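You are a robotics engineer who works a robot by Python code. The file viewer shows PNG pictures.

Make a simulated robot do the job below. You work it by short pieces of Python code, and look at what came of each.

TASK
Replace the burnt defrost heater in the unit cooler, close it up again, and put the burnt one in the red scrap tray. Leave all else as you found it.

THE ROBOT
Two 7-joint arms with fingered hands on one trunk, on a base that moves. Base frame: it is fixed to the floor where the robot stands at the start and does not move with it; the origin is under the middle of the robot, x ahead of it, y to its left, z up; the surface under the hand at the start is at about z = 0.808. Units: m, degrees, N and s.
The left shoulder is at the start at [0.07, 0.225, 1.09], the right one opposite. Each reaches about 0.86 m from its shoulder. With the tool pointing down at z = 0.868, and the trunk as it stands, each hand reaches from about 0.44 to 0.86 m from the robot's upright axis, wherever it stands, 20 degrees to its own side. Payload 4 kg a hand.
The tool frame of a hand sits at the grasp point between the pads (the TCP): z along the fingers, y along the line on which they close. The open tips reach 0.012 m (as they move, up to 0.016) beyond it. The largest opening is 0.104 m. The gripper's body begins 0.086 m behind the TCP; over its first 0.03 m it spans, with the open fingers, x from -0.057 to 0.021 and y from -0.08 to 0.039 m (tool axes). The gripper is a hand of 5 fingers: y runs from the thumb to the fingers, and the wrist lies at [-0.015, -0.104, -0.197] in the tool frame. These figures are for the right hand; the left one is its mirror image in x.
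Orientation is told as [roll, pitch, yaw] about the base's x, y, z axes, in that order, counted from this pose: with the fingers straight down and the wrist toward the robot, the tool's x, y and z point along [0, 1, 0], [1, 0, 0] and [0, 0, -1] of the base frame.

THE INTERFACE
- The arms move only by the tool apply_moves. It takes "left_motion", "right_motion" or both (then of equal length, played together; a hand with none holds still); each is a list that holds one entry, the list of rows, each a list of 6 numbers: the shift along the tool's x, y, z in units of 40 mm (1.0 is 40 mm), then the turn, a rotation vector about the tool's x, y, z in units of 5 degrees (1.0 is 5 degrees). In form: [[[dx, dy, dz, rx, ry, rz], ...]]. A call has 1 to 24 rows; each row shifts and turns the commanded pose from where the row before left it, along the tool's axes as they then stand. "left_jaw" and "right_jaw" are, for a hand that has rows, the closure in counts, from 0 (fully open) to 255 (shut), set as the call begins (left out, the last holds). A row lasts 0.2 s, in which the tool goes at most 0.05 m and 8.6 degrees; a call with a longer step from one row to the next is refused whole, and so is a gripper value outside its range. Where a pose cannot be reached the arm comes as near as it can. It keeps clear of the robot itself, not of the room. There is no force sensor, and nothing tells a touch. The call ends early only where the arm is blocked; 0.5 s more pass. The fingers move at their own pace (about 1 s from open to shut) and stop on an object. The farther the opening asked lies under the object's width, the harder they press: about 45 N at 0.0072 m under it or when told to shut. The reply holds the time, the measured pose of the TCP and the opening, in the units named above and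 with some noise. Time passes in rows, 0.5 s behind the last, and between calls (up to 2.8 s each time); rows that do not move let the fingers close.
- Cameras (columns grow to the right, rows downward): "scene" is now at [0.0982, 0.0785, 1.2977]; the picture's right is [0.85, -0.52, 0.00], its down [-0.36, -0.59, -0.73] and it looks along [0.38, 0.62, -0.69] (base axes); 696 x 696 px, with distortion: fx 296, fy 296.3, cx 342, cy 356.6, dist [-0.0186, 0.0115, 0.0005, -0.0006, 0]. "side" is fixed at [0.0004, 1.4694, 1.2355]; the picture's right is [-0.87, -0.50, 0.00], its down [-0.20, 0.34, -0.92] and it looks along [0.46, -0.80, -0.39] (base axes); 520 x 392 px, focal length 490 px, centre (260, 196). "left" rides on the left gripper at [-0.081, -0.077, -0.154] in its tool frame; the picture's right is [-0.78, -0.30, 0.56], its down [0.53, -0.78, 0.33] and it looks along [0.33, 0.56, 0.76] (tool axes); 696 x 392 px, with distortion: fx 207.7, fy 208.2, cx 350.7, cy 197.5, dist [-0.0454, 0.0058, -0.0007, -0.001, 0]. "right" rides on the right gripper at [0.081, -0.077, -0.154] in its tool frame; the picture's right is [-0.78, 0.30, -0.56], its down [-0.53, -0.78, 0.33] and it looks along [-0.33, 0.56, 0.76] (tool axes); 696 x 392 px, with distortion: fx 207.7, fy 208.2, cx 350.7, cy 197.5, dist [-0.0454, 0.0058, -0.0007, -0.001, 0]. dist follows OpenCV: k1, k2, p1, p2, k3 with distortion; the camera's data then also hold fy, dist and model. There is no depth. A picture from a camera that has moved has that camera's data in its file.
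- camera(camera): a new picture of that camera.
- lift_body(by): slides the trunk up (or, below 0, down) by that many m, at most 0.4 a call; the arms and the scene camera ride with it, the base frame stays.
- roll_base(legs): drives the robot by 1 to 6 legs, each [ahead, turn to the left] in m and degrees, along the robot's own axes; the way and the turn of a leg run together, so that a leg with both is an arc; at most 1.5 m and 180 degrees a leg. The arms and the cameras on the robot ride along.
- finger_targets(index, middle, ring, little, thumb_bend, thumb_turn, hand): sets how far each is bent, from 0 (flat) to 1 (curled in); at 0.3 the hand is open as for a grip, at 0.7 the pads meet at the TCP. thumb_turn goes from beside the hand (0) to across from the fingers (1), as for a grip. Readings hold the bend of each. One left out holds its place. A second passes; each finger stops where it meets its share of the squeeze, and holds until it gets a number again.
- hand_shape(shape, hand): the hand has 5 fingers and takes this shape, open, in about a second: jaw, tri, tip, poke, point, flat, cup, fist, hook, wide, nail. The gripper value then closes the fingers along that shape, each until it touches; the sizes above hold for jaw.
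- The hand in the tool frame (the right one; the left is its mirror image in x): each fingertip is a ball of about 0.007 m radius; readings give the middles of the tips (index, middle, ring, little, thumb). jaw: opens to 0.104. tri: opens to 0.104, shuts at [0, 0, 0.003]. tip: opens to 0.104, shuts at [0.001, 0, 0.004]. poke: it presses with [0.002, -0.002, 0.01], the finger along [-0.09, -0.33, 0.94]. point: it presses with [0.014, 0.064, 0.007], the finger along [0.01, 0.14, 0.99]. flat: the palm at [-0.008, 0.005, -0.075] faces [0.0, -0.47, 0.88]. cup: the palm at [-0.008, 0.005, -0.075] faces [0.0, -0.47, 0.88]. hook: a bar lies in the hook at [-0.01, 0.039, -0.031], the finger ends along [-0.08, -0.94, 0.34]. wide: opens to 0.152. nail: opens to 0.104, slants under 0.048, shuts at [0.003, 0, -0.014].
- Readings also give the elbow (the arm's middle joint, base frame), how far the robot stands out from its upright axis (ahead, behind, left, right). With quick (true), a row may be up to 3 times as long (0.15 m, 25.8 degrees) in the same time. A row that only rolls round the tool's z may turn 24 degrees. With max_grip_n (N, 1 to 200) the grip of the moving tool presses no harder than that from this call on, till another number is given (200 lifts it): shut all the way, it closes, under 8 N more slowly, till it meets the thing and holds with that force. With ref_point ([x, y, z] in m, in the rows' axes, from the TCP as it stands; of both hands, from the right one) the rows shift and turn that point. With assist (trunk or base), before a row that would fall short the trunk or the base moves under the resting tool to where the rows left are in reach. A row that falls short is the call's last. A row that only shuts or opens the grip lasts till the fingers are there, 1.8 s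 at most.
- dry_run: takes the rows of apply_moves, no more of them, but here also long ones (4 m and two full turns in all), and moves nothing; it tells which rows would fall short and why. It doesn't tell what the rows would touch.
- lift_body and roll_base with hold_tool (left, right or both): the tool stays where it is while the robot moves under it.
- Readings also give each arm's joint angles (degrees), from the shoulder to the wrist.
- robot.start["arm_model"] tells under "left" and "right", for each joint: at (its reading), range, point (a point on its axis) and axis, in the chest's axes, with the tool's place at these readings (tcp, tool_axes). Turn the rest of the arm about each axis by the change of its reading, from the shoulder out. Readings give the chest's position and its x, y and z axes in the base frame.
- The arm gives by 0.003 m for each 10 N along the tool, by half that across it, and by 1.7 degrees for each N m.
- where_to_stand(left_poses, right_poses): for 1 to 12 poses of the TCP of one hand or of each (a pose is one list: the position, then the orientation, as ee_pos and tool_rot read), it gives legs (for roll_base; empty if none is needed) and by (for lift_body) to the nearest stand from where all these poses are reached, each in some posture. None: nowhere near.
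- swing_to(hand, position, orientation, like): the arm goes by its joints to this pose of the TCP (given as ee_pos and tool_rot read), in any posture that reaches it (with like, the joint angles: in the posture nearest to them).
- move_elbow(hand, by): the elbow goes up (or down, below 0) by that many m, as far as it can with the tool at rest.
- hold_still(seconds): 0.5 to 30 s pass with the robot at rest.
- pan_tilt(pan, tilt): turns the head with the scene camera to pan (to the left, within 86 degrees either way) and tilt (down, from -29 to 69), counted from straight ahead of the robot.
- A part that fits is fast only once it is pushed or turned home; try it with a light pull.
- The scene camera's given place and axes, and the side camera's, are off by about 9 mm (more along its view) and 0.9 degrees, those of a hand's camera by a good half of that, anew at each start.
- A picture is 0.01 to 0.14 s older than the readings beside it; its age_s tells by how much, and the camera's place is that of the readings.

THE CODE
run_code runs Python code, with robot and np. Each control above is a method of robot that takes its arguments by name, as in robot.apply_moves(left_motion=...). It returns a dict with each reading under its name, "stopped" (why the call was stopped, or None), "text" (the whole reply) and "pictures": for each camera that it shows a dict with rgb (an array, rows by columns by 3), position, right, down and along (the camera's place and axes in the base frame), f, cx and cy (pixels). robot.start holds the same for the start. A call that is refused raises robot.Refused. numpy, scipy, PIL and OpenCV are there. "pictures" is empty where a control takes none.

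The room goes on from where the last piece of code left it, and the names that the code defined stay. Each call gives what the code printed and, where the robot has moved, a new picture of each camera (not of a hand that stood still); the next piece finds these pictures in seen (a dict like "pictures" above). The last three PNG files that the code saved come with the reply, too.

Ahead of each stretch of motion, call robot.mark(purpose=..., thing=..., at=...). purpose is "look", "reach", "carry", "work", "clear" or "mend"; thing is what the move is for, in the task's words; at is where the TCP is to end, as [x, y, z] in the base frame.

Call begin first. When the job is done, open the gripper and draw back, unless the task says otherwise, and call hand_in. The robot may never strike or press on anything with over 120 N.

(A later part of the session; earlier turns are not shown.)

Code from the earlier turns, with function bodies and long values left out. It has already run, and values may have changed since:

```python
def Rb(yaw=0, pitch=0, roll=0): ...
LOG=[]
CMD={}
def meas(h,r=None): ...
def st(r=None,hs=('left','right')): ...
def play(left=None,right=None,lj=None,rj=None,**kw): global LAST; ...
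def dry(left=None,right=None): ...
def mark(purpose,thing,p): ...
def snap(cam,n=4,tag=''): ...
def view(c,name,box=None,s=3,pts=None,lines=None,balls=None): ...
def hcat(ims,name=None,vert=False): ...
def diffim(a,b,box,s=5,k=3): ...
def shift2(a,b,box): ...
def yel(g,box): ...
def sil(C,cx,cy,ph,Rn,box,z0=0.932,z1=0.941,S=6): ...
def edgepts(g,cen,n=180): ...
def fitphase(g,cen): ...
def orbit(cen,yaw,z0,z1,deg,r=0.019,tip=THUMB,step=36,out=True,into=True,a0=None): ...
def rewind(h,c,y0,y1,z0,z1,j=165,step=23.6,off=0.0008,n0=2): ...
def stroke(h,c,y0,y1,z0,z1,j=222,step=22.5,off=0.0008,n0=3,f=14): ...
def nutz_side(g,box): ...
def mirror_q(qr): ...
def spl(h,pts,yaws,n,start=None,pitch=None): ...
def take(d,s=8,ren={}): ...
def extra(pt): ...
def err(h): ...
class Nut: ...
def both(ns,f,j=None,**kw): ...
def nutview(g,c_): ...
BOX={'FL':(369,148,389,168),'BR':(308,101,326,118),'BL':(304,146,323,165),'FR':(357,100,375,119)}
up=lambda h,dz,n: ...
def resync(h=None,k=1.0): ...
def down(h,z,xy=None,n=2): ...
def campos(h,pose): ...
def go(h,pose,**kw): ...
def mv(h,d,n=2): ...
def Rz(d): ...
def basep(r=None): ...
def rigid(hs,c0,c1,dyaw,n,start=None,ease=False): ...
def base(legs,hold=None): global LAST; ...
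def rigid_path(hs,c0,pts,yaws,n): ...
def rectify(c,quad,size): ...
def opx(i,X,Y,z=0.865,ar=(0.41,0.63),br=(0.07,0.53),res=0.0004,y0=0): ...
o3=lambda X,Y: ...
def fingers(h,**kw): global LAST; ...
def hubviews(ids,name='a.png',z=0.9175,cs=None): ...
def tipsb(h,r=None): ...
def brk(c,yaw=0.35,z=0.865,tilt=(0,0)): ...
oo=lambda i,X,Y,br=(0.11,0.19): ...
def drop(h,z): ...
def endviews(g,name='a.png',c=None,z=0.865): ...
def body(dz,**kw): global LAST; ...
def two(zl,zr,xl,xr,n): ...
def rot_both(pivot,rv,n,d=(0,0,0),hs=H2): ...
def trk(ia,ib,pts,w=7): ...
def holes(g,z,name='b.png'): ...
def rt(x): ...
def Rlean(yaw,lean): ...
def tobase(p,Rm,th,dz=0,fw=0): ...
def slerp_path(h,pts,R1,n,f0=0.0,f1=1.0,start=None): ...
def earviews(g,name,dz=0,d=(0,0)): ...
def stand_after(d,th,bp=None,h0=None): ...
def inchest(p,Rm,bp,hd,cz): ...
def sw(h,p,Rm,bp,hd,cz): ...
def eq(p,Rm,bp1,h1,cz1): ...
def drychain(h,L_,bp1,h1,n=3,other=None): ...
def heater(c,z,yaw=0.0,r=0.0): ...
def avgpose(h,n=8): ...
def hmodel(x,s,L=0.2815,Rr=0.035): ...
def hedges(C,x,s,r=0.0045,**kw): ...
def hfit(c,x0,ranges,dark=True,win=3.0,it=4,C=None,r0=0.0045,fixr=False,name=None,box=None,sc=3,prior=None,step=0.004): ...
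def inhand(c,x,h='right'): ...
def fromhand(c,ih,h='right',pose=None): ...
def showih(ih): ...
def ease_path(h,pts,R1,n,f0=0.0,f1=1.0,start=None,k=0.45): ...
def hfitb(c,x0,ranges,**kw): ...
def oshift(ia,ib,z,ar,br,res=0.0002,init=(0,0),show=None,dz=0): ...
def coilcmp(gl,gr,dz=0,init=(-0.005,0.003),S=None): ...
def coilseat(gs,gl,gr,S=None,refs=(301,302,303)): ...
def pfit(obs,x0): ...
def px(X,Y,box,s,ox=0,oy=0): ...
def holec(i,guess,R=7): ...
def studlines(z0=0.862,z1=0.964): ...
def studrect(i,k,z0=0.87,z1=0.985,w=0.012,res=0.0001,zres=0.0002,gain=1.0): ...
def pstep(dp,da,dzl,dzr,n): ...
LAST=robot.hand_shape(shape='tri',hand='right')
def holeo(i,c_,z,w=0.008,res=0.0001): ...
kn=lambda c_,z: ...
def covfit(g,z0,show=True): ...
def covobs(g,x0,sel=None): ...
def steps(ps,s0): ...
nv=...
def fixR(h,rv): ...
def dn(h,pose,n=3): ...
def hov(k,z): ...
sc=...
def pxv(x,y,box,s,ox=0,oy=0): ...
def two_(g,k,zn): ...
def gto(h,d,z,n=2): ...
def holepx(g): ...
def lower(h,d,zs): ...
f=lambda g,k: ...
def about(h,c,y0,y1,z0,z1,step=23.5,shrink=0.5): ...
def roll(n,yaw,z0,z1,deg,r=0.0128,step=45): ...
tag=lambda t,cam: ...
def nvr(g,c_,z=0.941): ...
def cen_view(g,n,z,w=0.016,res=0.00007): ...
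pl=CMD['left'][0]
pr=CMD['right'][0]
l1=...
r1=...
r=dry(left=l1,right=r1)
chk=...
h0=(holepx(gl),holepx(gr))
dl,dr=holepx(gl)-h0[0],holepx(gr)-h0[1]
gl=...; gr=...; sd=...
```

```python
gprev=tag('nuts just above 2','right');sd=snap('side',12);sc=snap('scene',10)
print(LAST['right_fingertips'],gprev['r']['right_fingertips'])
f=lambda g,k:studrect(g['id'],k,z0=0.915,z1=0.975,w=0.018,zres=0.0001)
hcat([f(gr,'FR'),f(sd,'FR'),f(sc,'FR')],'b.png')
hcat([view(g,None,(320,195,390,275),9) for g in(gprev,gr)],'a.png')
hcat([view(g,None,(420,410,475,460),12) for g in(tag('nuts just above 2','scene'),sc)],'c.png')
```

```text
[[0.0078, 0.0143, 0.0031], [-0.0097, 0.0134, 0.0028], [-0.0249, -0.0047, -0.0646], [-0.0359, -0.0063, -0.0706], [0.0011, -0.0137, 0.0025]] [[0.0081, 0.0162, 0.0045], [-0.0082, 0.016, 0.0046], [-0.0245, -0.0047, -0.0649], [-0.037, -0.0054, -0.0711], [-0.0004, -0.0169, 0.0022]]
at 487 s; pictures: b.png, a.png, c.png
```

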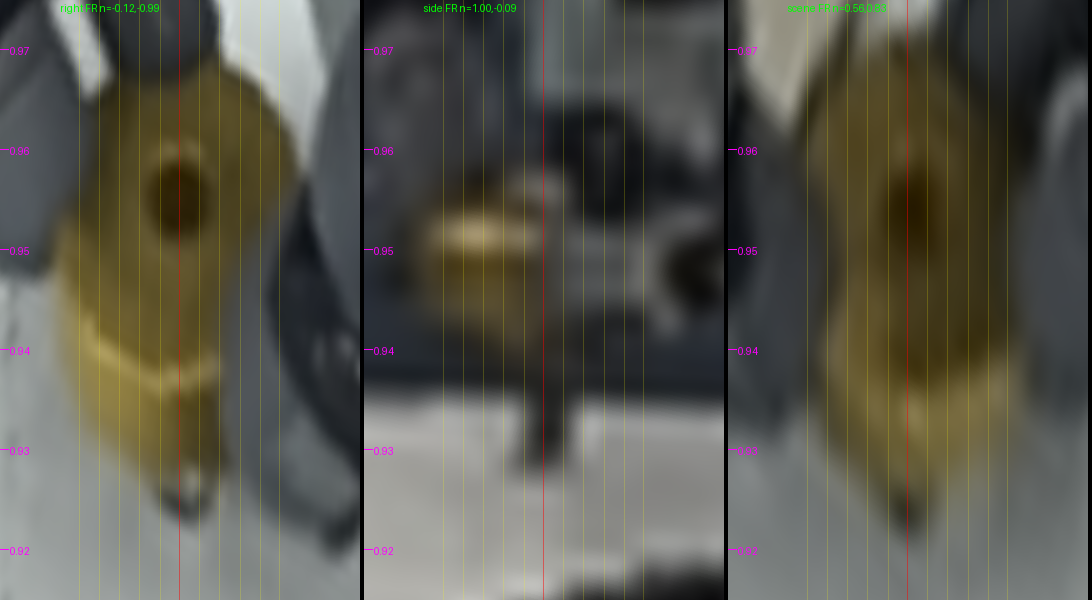

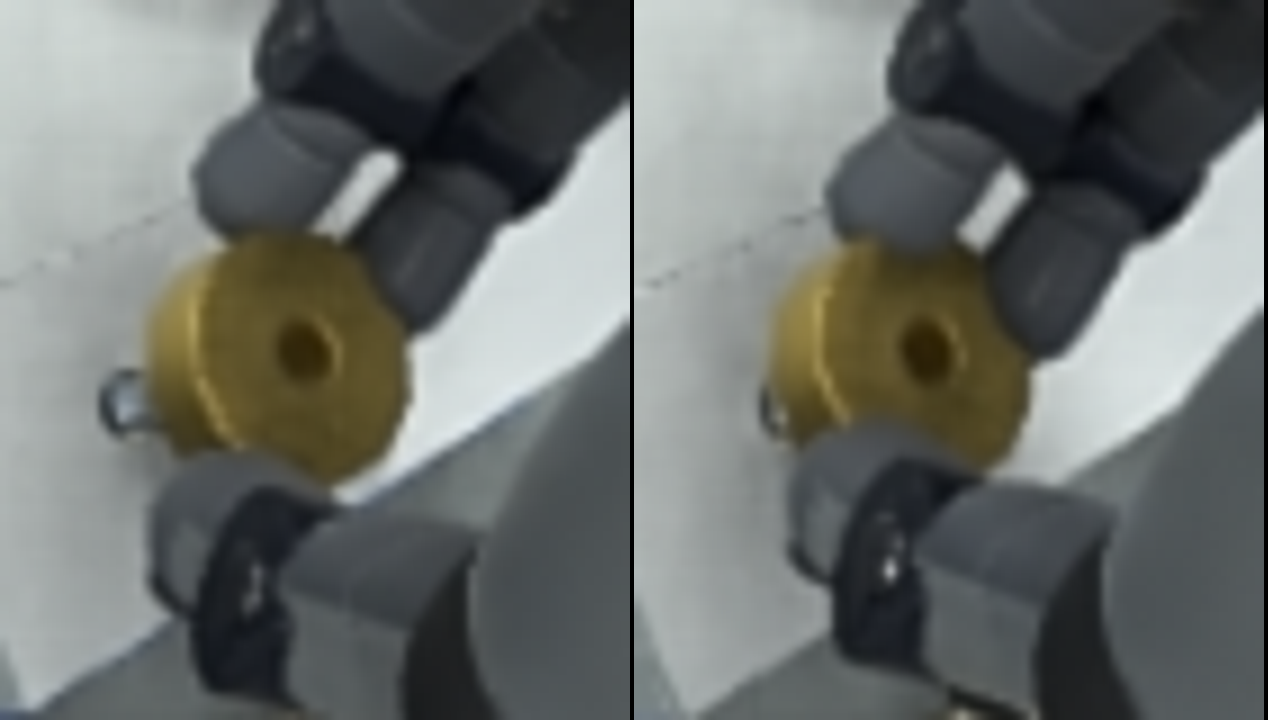

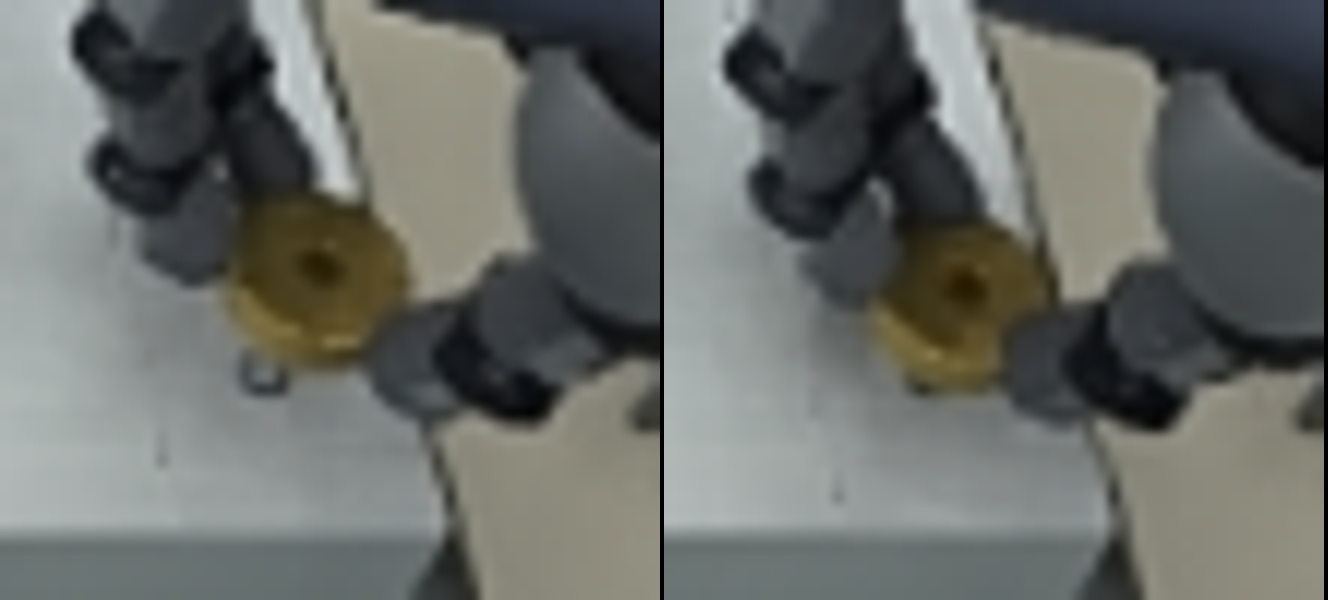

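```python
play(left=lower('left',(0,0),(0.951,0.948,0.9452,0.9435)),right=lower('right',(0,0),(0.951,0.948,0.9458,0.9442)));st()
gl=snap('left',8,'nut on BL');gr=snap('right',8,'nut on FR');sd=snap('side',10,'nuts on 2')
print(LAST['left_fingertips'],LAST['right_fingertips'])
hcat([view(gl,None,(333,218,383,262),14),view(gr,None,(322,214,372,258),14)],'a.png')
hcat([nv(gl,hov('BL',0.9452),w=0.017,res=0.00007),nv(gr,hov('FR',0.9452),w=0.017,res=0.00007)],'c.png')
```

```text
left p [0.5802 0.4753 0.9451] rpy [ 0.1  0.  35. ] err mm [ 0.6 -1.6  1.6] deg [0.1 0.1 0. ] gap 0.0189 q [100.9, 36.1, -116.5, 115.2, 55.5, -84.8, 119.8]
right p [0.4603 0.1208 0.9465] rpy [ 0.  -0.1 39.6] err mm [-0.   1.2  2.3] deg [ 0.1 -0.1 -0.4] gap 0.0149 q [102.7, 68.8, -121.1, 137.3, -127.0, 43.3, -136.3]
t 488.4 stopped None chest [0.0578 0.2962 1.2137] base [-0.0614, 0.2967, 23.0]
[[-0.0088, 0.0136, 0.003], [0.0093, 0.0151, 0.0041], [0.0256, -0.0036, -0.0667], [0.0368, -0.0052, -0.0701], [-0.0009, -0.0169, 0.0024]] [[0.0084, 0.0136, 0.0034], [-0.0095, 0.0127, 0.0037], [-0.0254, -0.0048, -0.0629], [-0.0366, -0.0066, -0.0684], [-0.0001, -0.014, 0.0025]]
at 488 s; pictures: scene, right, left, side, a.png, c.png
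```

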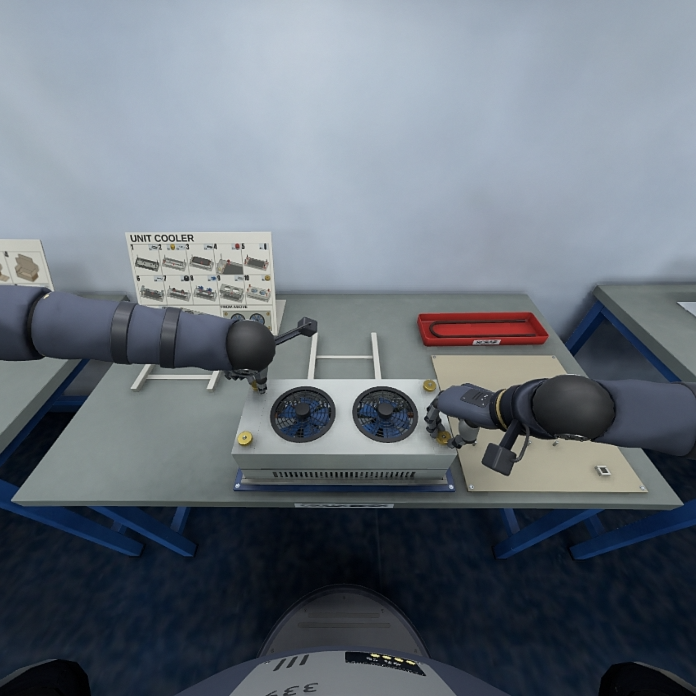

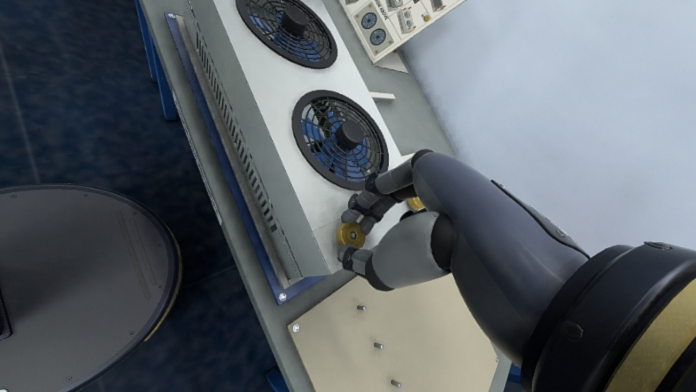

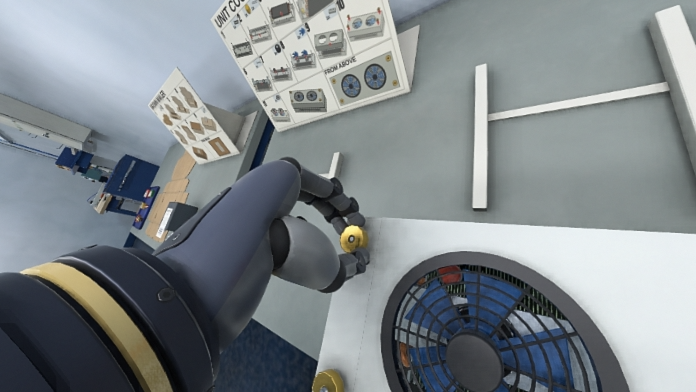

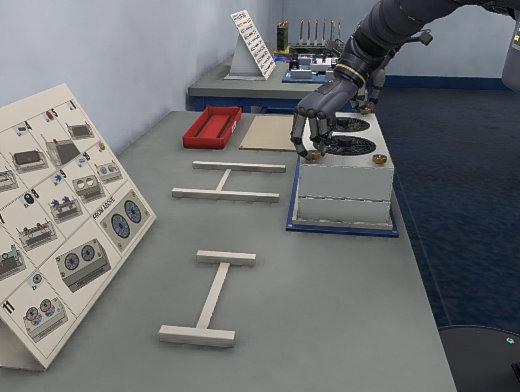

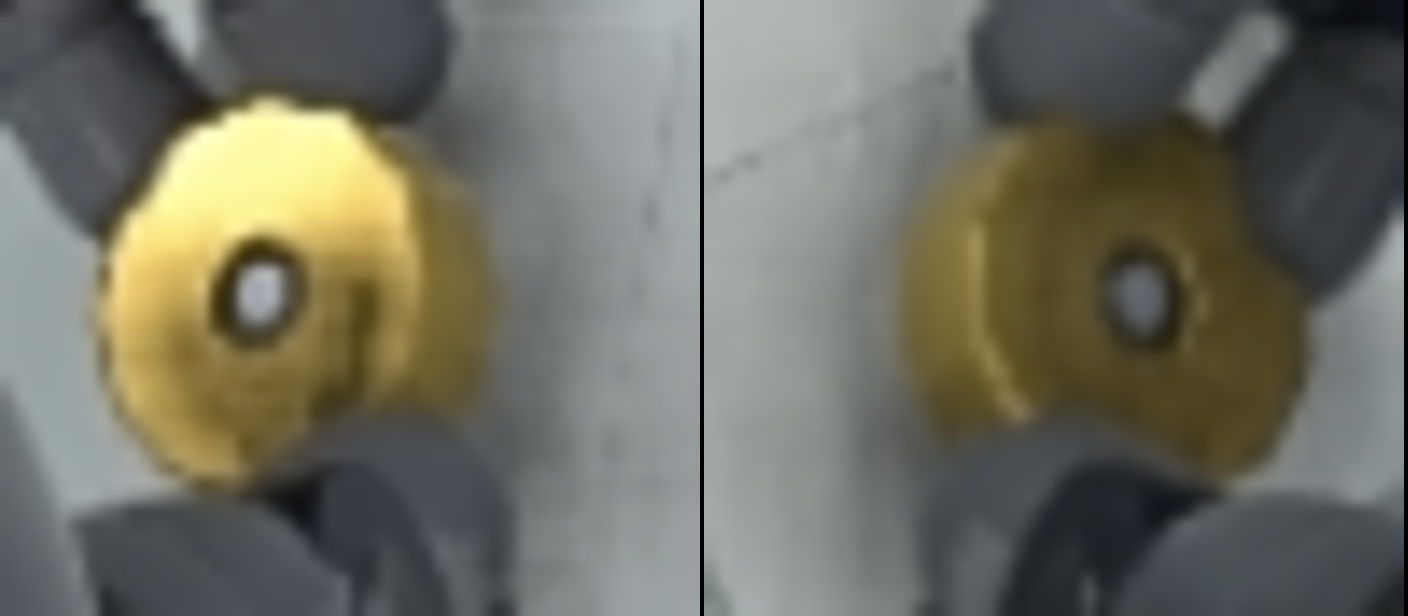

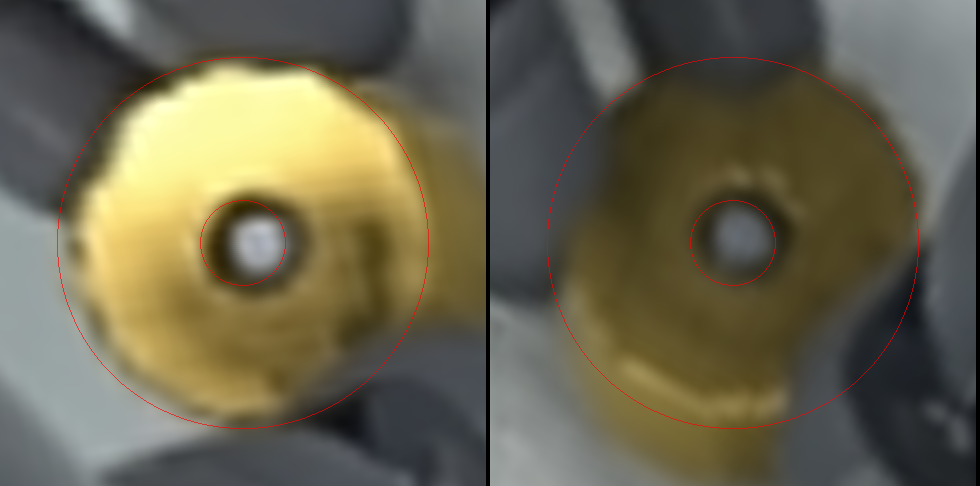

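```python
cL=np.array([0.5785,0.4764,0.941]);cR=np.array([0.4604,0.1196,0.941])
l1=about('left',cL,35,-25,0.9435,0.9431,step=20);r1=about('right',cR,40,-25,0.9442,0.9438,step=22)
NL=Nut('left',cL,(0.0003,-0.0003,0.0002),(0.0003,-0.0003,0.0002));NR=Nut('right',cR+[0,0.0002,0],(0.0003,0.0003,0.0003),(0.0003,0.0003,0.0003));ns=[NR,NL]
r=dry(left=l1+[NL.pose(y,0.94) for y in range(-45,-186,-20)],right=r1+[NR.pose(y,0.94) for y in range(-45,-186,-20)])
mark('work','front right and back left cover nuts',cR)
play(left=l1,right=r1);st()
both(ns,lambda n:[n.pose(-25,0.9443,0)]*3,j=155)
sd1=snap('side',12,'before rolling 2');gl1=snap('left',8);gr1=snap('right',8)
print([nutz_side(sd1,BOX[k]) for k in('BL','FR')])
hcat([nv(gl1,NL.c,0.945,w=0.017,res=0.00007),nv(gr1,NR.c,0.945,w=0.017,res=0.00007)],'a.png')
dry(**{n.h:roll(n,-25,0.9440,0.9424,-990) for n in ns});
```

```text
every row is in reach
left fingertips at the last pose, as now bent (base frame): [[0.334, 0.668, 0.937], [0.338, 0.651, 0.936], [0.361, 0.641, 1.006], [0.367, 0.63, 1.01], [0.366, 0.669, 0.938]]
right fingertips at the last pose, as now bent (base frame): [[0.368, 0.278, 0.936], [0.364, 0.294, 0.936], [0.376, 0.315, 1.003], [0.374, 0.326, 1.008], [0.393, 0.294, 0.937]]
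left p [0.5787 0.4757 0.945 ] rpy [  0.    0.1 -24.9] err mm [-0.3 -0.3  1.9] deg [0.  0.1 0.1] gap 0.0191 q [108.1, 51.1, -126.6, 116.5, 56.3, -39.3, 58.4]
right p [0.4597 0.1187 0.9435] rpy [  0.1   0.  -25.3] err mm [-0.6 -0.9 -0.3] deg [ 0.1 -0.  -0.3] gap 0.0142 q [89.0, 46.7, -107.5, 140.7, -136.1, 98.8, -58.2]
t 489.5 stopped None chest [0.0586 0.2965 1.2161] base [-0.0615, 0.2967, 23.0]
right off nut [-0.  -0.3] z 0.943 err [ 0.3  0.  -1. ] gap 0.0368 | left off nut [ 0.4 -0.1] z 0.9449 err [ 0.7 -0.4  0.8] gap 0.0387 | t 490.6
[154.35, 110.61]
every row is in reach
left fingertips at the last pose, as now bent (base frame): [[0.375, 0.653, 0.938], [0.376, 0.671, 0.938], [0.345, 0.689, 1.002], [0.343, 0.7, 1.008], [0.321, 0.665, 0.939]]
right fingertips at the last pose, as now bent (base frame): [[0.405, 0.297, 0.937], [0.404, 0.279, 0.937], [0.371, 0.264, 1.002], [0.368, 0.253, 1.006], [0.35, 0.29, 0.938]]
at 491 s; pictures: scene, right, left, side, a.png
```

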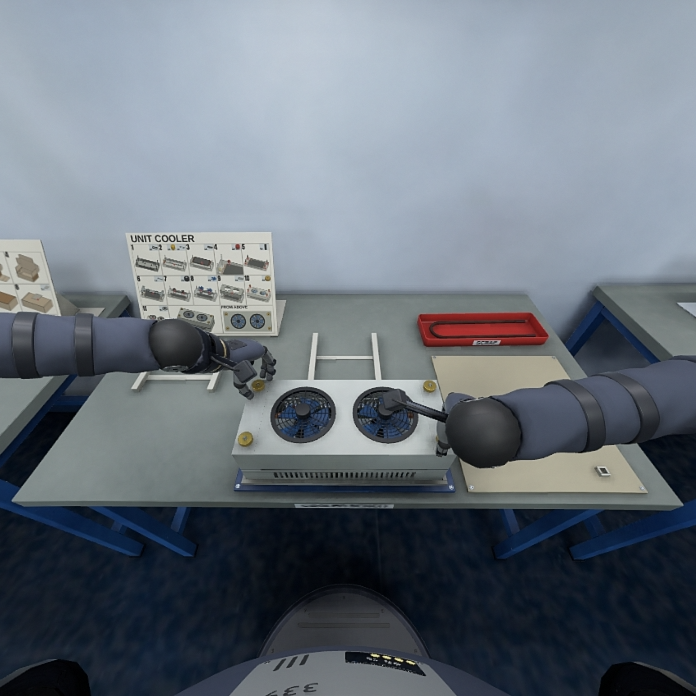

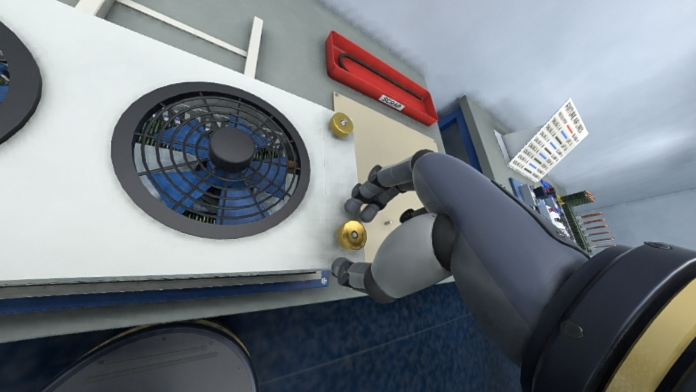

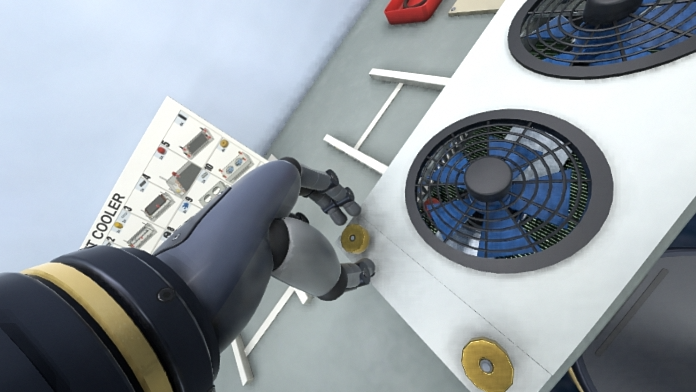

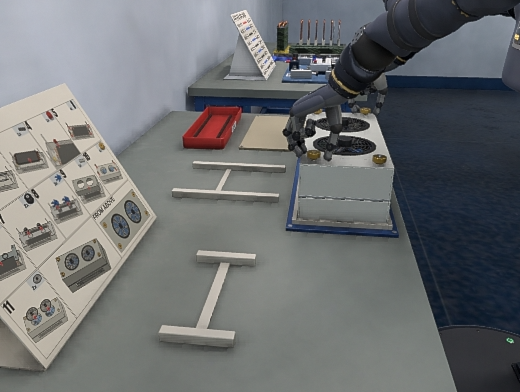

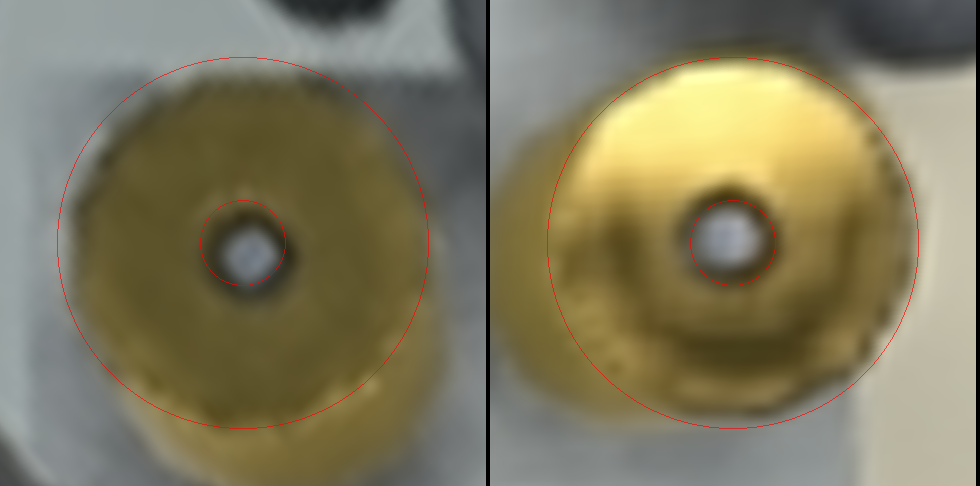

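```python
NL.c[:2]=(0.5780,0.4762);NR.c[:2]=(0.4604,0.1200)
NL.e0=NL.e1=np.array([0.0005,-0.0003,0.0003]);NR.e0=NR.e1=np.array([0.0003,0.0,-0.0005])
both(ns,lambda n:roll(n,-25,0.9442,0.9424,-990))
sd2=snap('side',12,'rolled 1b');gl2=snap('left',8);gr2=snap('right',8)
print([nutz_side(sd2,BOX[k]) for k in('BL','FR','FL','BR')],shift2(sd1,sd2,(340,155,392,175)))
hcat([nv(gl2,NL.c,0.9428,w=0.017,res=0.00007),nv(gr2,NR.c,0.9428,w=0.017,res=0.00007)],'a.png')
hcat([view(g,None,(290,90,410,175),6) for g in(sd1,sd2)],'b.png')
```

```text
right off nut [-1.1 -0.5] z 0.9422 err [-0.8 -0.5 -0.7] gap 0.0398 | left off nut [ 0.3 -0.2] z 0.941 err [ 0.8 -0.5 -1.1] gap 0.0414 | t 496.0
[155.25, 111.17, 159.1, 112.05] [-0.19 -0.29]
at 496 s; pictures: scene, right, side, a.png, b.png
```

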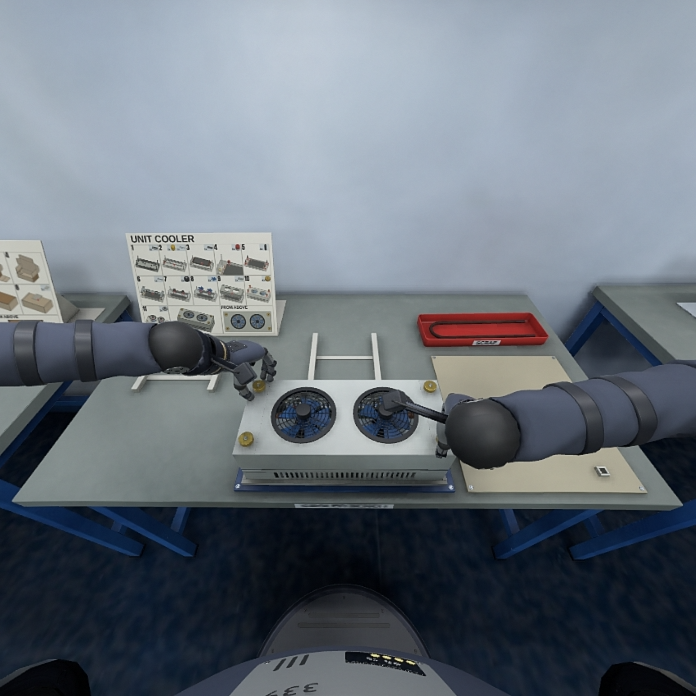

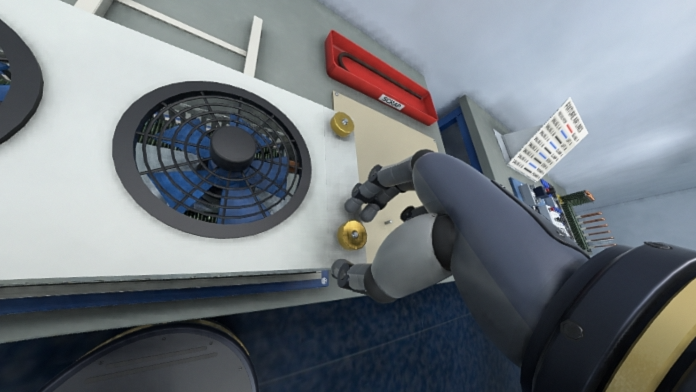

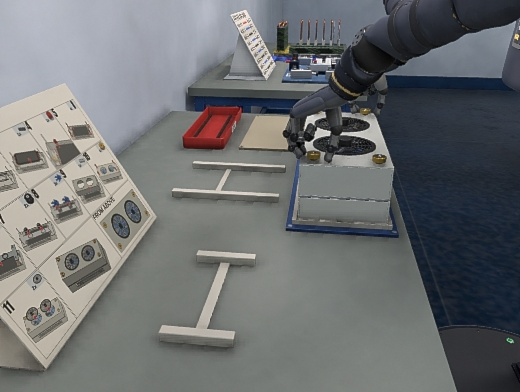

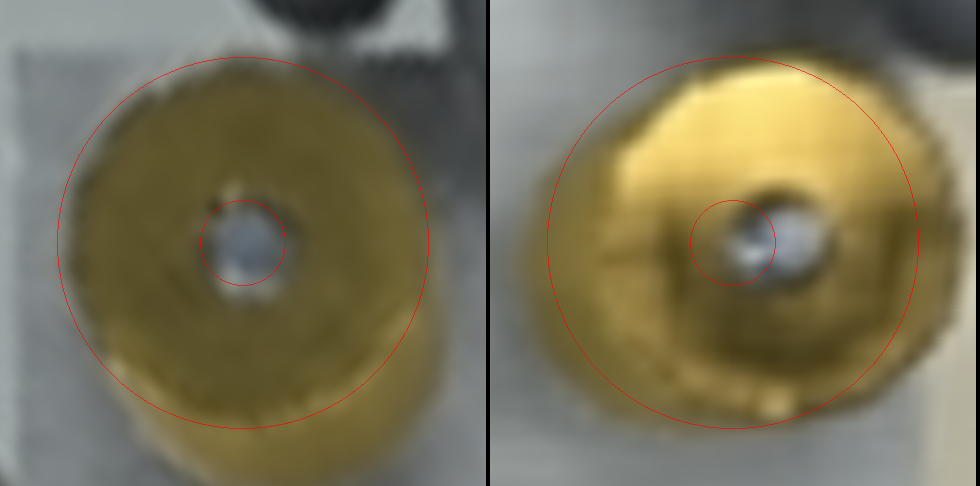

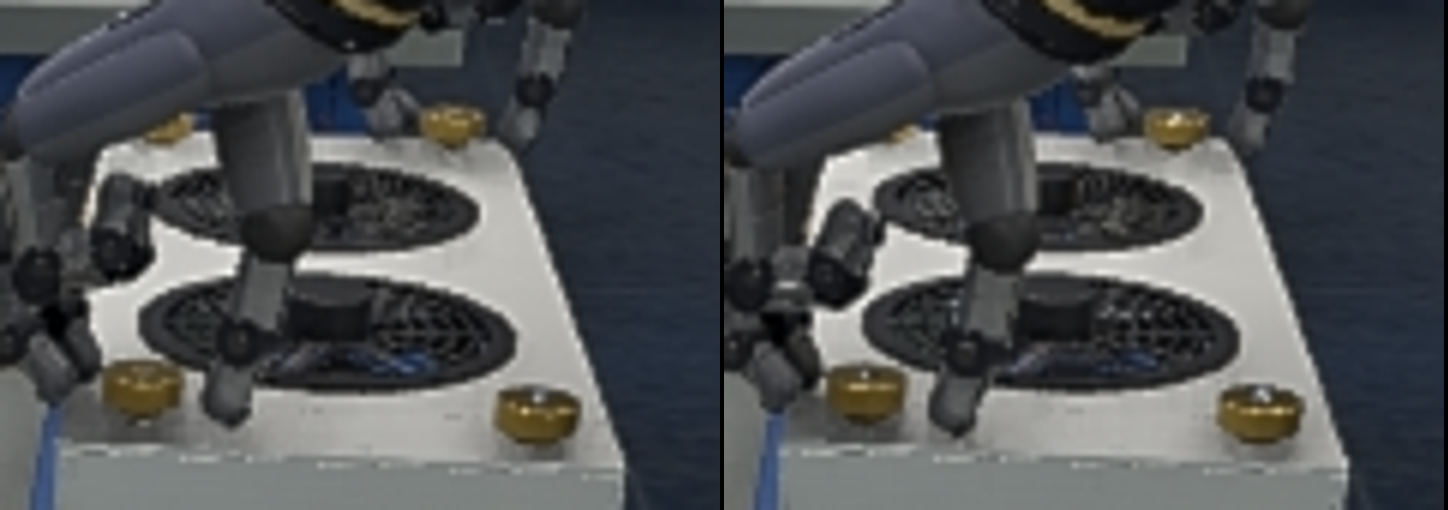

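```python
NL.c[:2]=(0.5780,0.4759);NR.c[:2]=(0.4603,0.1188)
NL.e0=NL.e1=np.array([0.0005,-0.0003,-0.0005]);NR.e0=NR.e1=np.array([-0.0002,-0.0002,-0.0006])
both(ns,lambda n:roll(n,-25,0.9422,0.9406,-990))
sd3=snap('side',12,'rolled 2b');gl3=snap('left',10);gr3=snap('right',10)
print([nutz_side(sd3,BOX[k]) for k in('BL','FR','FL')],shift2(sd1,sd3,(340,155,392,175)))
hcat([nv(gl3,NL.c,0.9412,w=0.017,res=0.00007),nv(gr3,NR.c,0.9412,w=0.017,res=0.00007)],'a.png')
hcat([view(g,None,(290,90,410,175),6) for g in(LOG[5],sd3)],'b.png')
fitphase(gl3,NL.c);fitphase(gr3,NR.c)
```

```text
right off nut [1. 2.] z 0.9404 err [ 0.8  1.8 -0.8] gap 0.041 | left off nut [ 0.6 -0. ] z 0.941 err [ 1.1 -0.3 -0.1] gap 0.0418 | t 501.5
[156.16, 111.98, 159.08] [-0.2  -0.32]
601  169 [5.85 6.16 6.37 6.4  6.24 5.9  5.54 5.27 5.25 5.45] best 24
602  179 [6.09 6.03 5.74 5.21 4.57 4.28 4.46 4.99 5.51 5.92] best 15
at 501 s; pictures: scene, side, a.png, b.png
```

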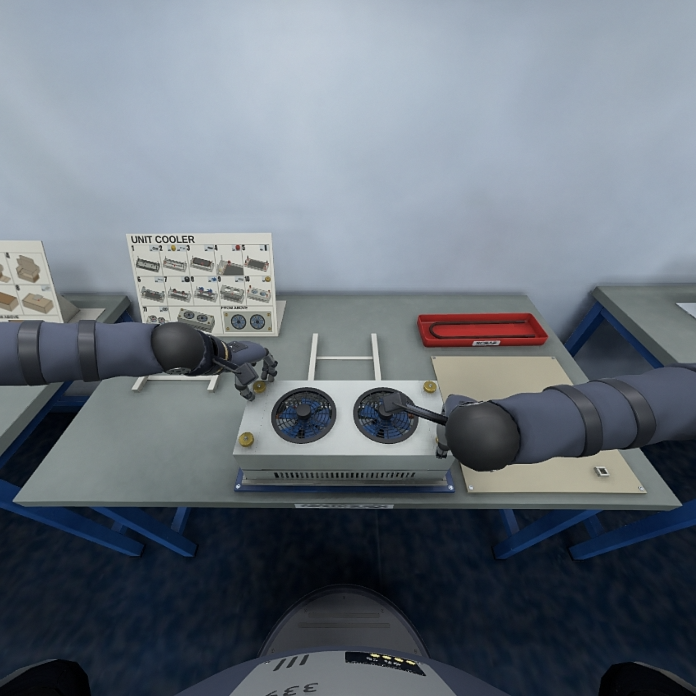

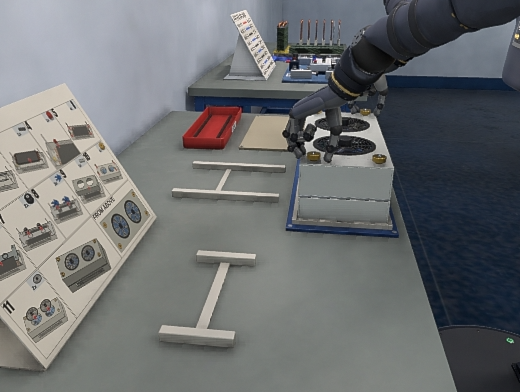

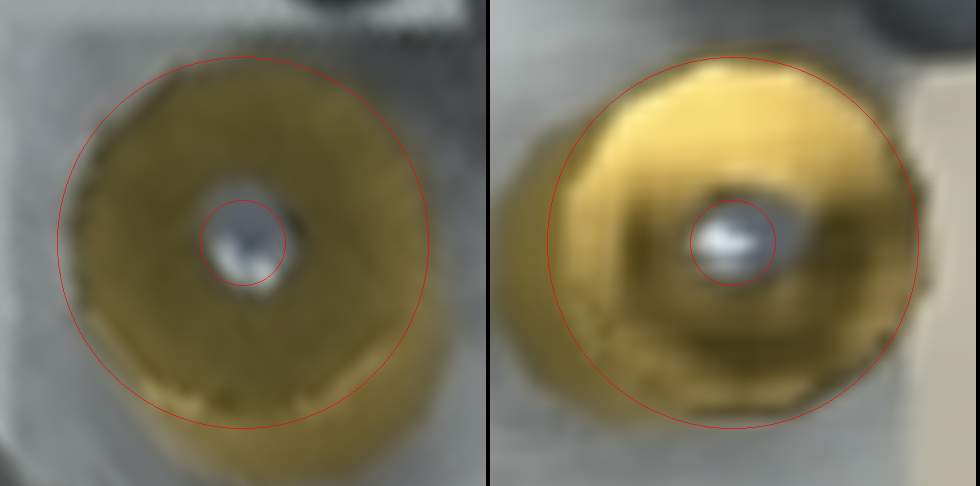

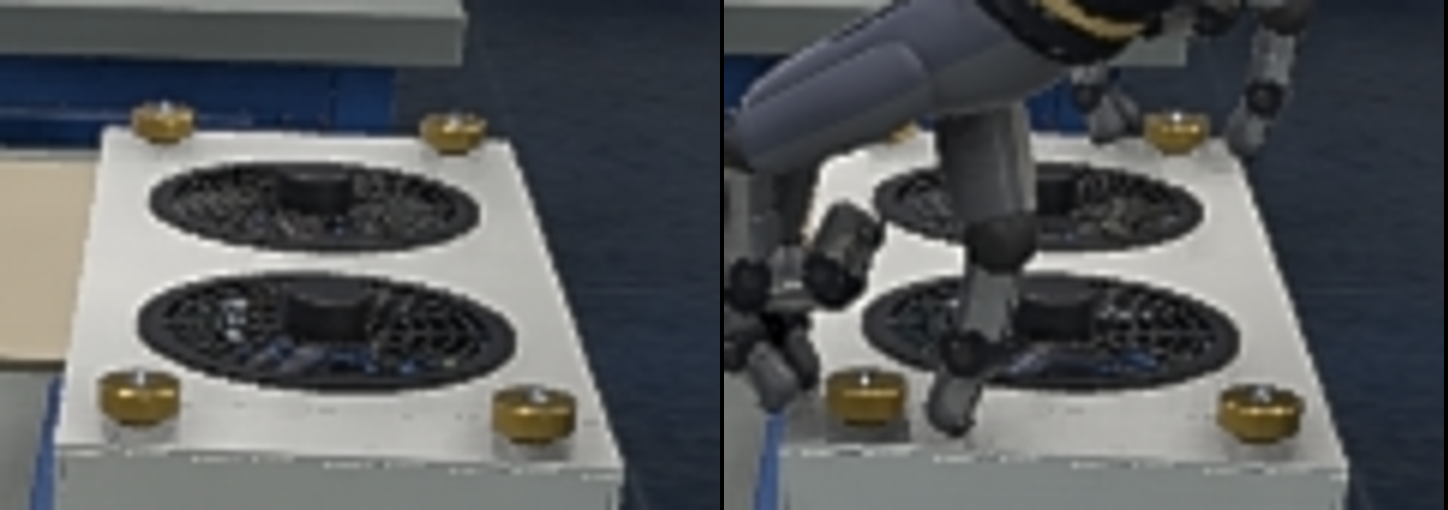

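```python
NL.c[:2]=(0.5780,0.4757);NR.c[:2]=(0.4604,0.1184)
NL.e0=NL.e1=np.array([0.0005,-0.0003,0.0]);NR.e0=NR.e1=np.array([0.0003,0.0004,-0.0004])
def drag(h):
    t=np.array(LAST[h+'_fingertips']);return round(float(-t[4,0]*1000),1),(t[[0,1,4]]*1000).round(1).tolist()
both(ns,lambda n:[n.pose(-25,0.9399)]*5+n.turn(-25,-70,0.9399,0.9398,step=15),j=245,max_grip_n=20)
YW={'left':-70,'right':-70}
for n in ns: print(n.h,drag(n.h))
act=[n for n in ns if drag(n.h)[0]<3.5]
shots=[(snap('left',6),snap('right',6))]
while act and min(YW[n.h] for n in act)>-165:
    ok=both(act,lambda n:n.turn(YW[n.h],YW[n.h]-25,0.9398,0.9398,step=12.5))
    for n in act: YW[n.h]-=25;print(n.h,YW[n.h],drag(n.h))
    shots.append((snap('left',6),snap('right',6)))
    act=[n for n in act if drag(n.h)[0]<3.5]
    if not ok:break
st()
hcat([hcat([view(s[0],None,(325,208,385,272),4.5) for s in shots]),hcat([view(s[1],None,(322,205,382,269),4.5) for s in shots])],'a.png',vert=True)
for s in shots: fitphase(s[0],NL.c)
for s in shots: fitphase(s[1],NR.c)
```

```text
right off nut [-1.9  2. ] z 0.943 err [-1.3  1.7  2.8] gap 0.0067 | left off nut [-0.1  2.3] z 0.9394 err [ 0.7  1.3 -0.4] gap 0.019 | t 503.7
right (-0.9, [[10.4, 12.1, 4.1], [-9.0, 10.3, 3.0], [0.9, -12.8, 2.6]])
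left (2.1, [[-9.1, 13.8, 3.3], [9.6, 15.0, 4.1], [-2.1, -15.5, 1.7]])
right off nut [-1.   2.6] z 0.9433 err [-0.8  2.2  3.1] gap 0.0064 | left off nut [-1.4  1.6] z 0.9399 err [-0.9  0.5  0.1] gap 0.0182 | t 504.9
right -95 (-0.5, [[10.5, 11.7, 4.5], [-9.0, 10.4, 4.1], [0.5, -13.1, 2.7]])
left -95 (-0.8, [[-8.1, 13.6, 3.2], [9.0, 15.5, 3.8], [0.8, -16.1, 2.0]])
right off nut [-0.   3.1] z 0.9436 err [-0.1  2.8  3.4] gap 0.0072 | left off nut [-0.7  1.7] z 0.939 err [-0.6  0.7 -0.8] gap 0.0193 | t 505.8
right -120 (-0.1, [[9.6, 11.2, 3.4], [-10.9, 10.6, 4.7], [0.1, -11.7, 3.1]])
left -120 (-0.4, [[-8.1, 13.6, 3.2], [9.0, 15.5, 3.8], [0.4, -16.3, 2.4]])
right off nut [1.4 2.5] z 0.9416 err [1.1 2.4 1.4] gap 0.0072 | left off nut [-0.3  1.6] z 0.9402 err [-0.4  0.9  0.4] gap 0.0193 | t 507.3
right -145 (-1.1, [[10.8, 11.3, 4.6], [-9.2, 10.3, 3.1], [1.1, -13.9, 2.4]])
left -145 (0.4, [[-8.4, 14.4, 3.2], [9.0, 15.5, 3.8], [-0.4, -17.1, 2.2]])
right off nut [1.  1.6] z 0.9417 err [0.6 1.8 1.5] gap 0.0066 | left off nut [2.5 2.1] z 0.9402 err [2.2 1.6 0.4] gap 0.0185 | t 508.3
right -170 (1.0, [[11.4, 9.2, 3.7], [-9.5, 9.9, 3.5], [-1.0, -12.8, 1.9]])
left -170 (0.7, [[-9.6, 13.4, 2.8], [9.1, 14.9, 4.1], [-0.7, -15.9, 1.0]])
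left p [0.5805 0.4778 0.9402] rpy [   0.1    0.1 -169.8] err mm [2.2 1.6 0.4] deg [-0.1 -0.1  0.2] gap 0.0185 q [89.3, 25.5, -103.9, 64.0, 122.8, -102.4, -132.3]
right p [0.4614 0.12   0.9417] rpy [   0.4   -0.2 -170.3] err mm [0.6 1.8 1.5] deg [-0.4  0.1 -0.3] gap 0.0066 q [98.0, 34.4, -114.3, 99.0, -57.4, 93.7, 48.8]
t 508.3 stopped None chest [0.0581 0.2987 1.2136] base [-0.0614, 0.2967, 23.0]
603  82 [2.81 2.75 2.64 2.46 2.26 2.1  2.16 2.41 2.67 2.78] best 15
605  122 [6.37 6.02 5.66 5.42 5.39 5.57 5.93 6.31 6.49 6.49] best 12
607  154 [7.02 7.22 7.38 7.47 7.35 7.15 6.95 6.79 6.69 6.76] best 24
609  153 [10.11 10.21  9.85  9.81  9.77  9.85  9.64  9.67  9.77 10.57] best 18
611  149 [10.56  9.18  9.17 10.49  9.01  8.95 10.26  8.95  9.01  9.15] best 21
604  120 [9.03 9.05 8.89 8.73 8.85 9.15 9.35 9.04 8.88 8.93] best 9
606  103 [8.17 8.19 8.19 8.17 8.15 8.17 8.19 8.24 8.28 8.22] best 12
608  123 [9.09 9.77 9.8  9.22 9.23 8.6  8.56 9.14 8.77 8.93] best 18
610  113 [8.29 8.3  8.23 8.12 8.12 8.07 7.99 8.   8.1  8.21] best 18
612  69 [4.57 4.49 4.45 4.41 4.45 4.45 4.47 4.55 4.6  4.6 ] best 9
at 508 s; pictures: scene, right, left, side, a.png
```

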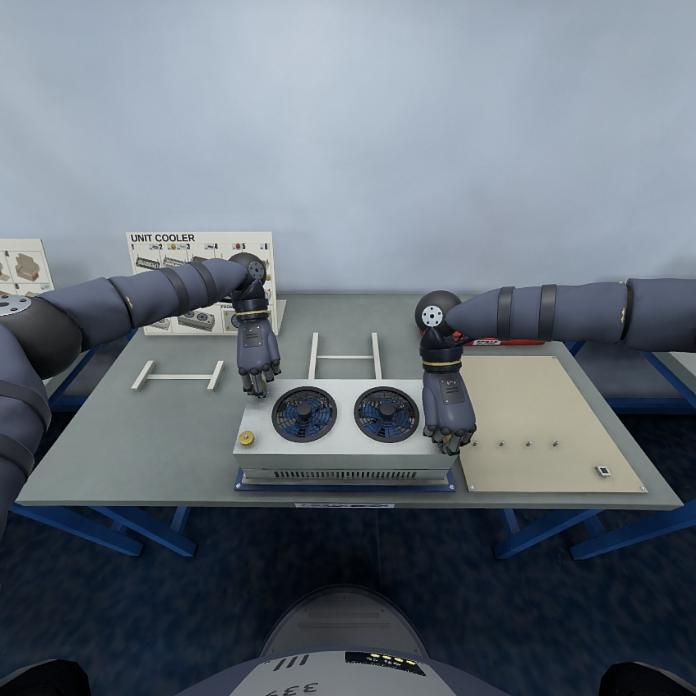

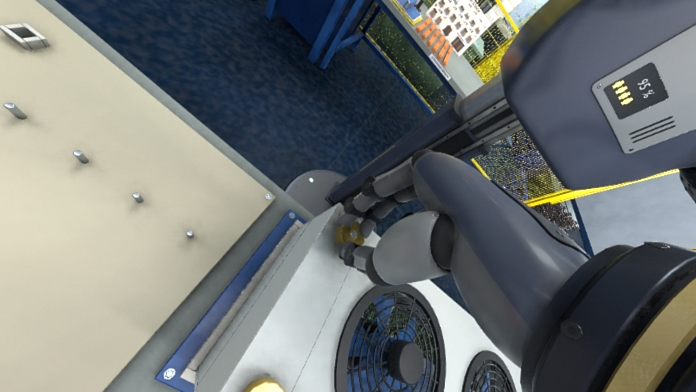

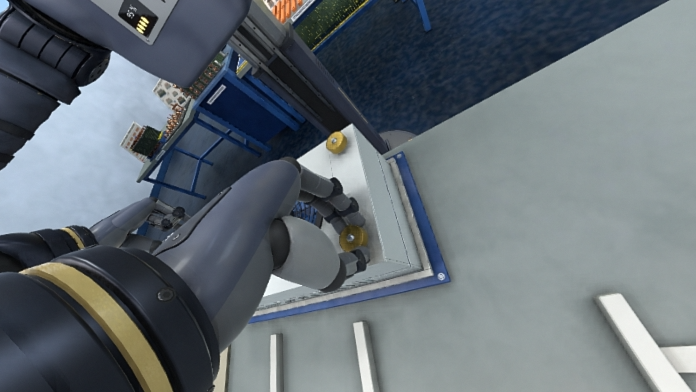

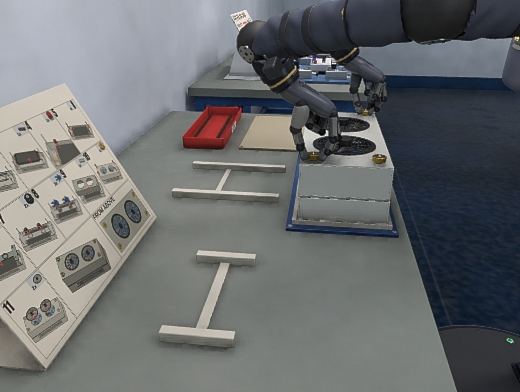

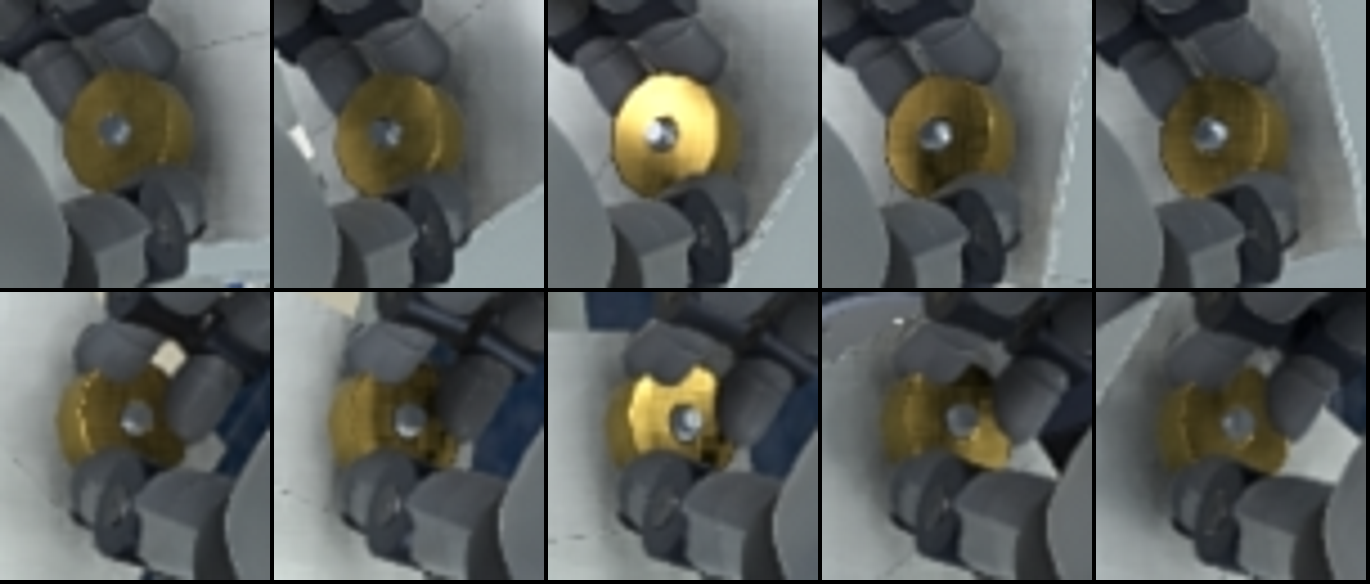

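```python
gl=snap('left',12);gr=snap('right',12);sd=snap('side',16);sc=snap('scene',8)
hcat([view(gl,None,(325,208,385,272),11),view(gr,None,(322,205,382,269),11)],'a.png')
hcat([hcat([view(g,None,(296,138,336,172),13) for g in(sd3,sd,LOG[5])]),hcat([view(g,None,(346,92,386,126),13) for g in(sd3,sd,LOG[5])])],'b.png',vert=True)
print([nutz_side(sd,BOX[k]) for k in('BL','FR','FL')],shift2(sd1,sd,(340,155,392,175)))
dry(left=NL.turn(-170,-215,0.9398,0.9398,step=7.5),right=NR.turn(-170,-215,0.9398,0.9398,step=7.5));
```

```text
[156.41, 112.28, 159.01] [-0.2  -0.33]
every row is in reach
left fingertips at the last pose, as now bent (base frame): [[0.339, 0.674, 0.936], [0.333, 0.657, 0.935], [0.348, 0.637, 1.005], [0.346, 0.624, 1.01], [0.365, 0.66, 0.937]]
right fingertips at the last pose, as now bent (base frame): [[0.368, 0.279, 0.935], [0.372, 0.3, 0.935], [0.389, 0.311, 1.004], [0.392, 0.324, 1.01], [0.392, 0.286, 0.936]]
at 508 s; pictures: scene, side, a.png, b.png
```

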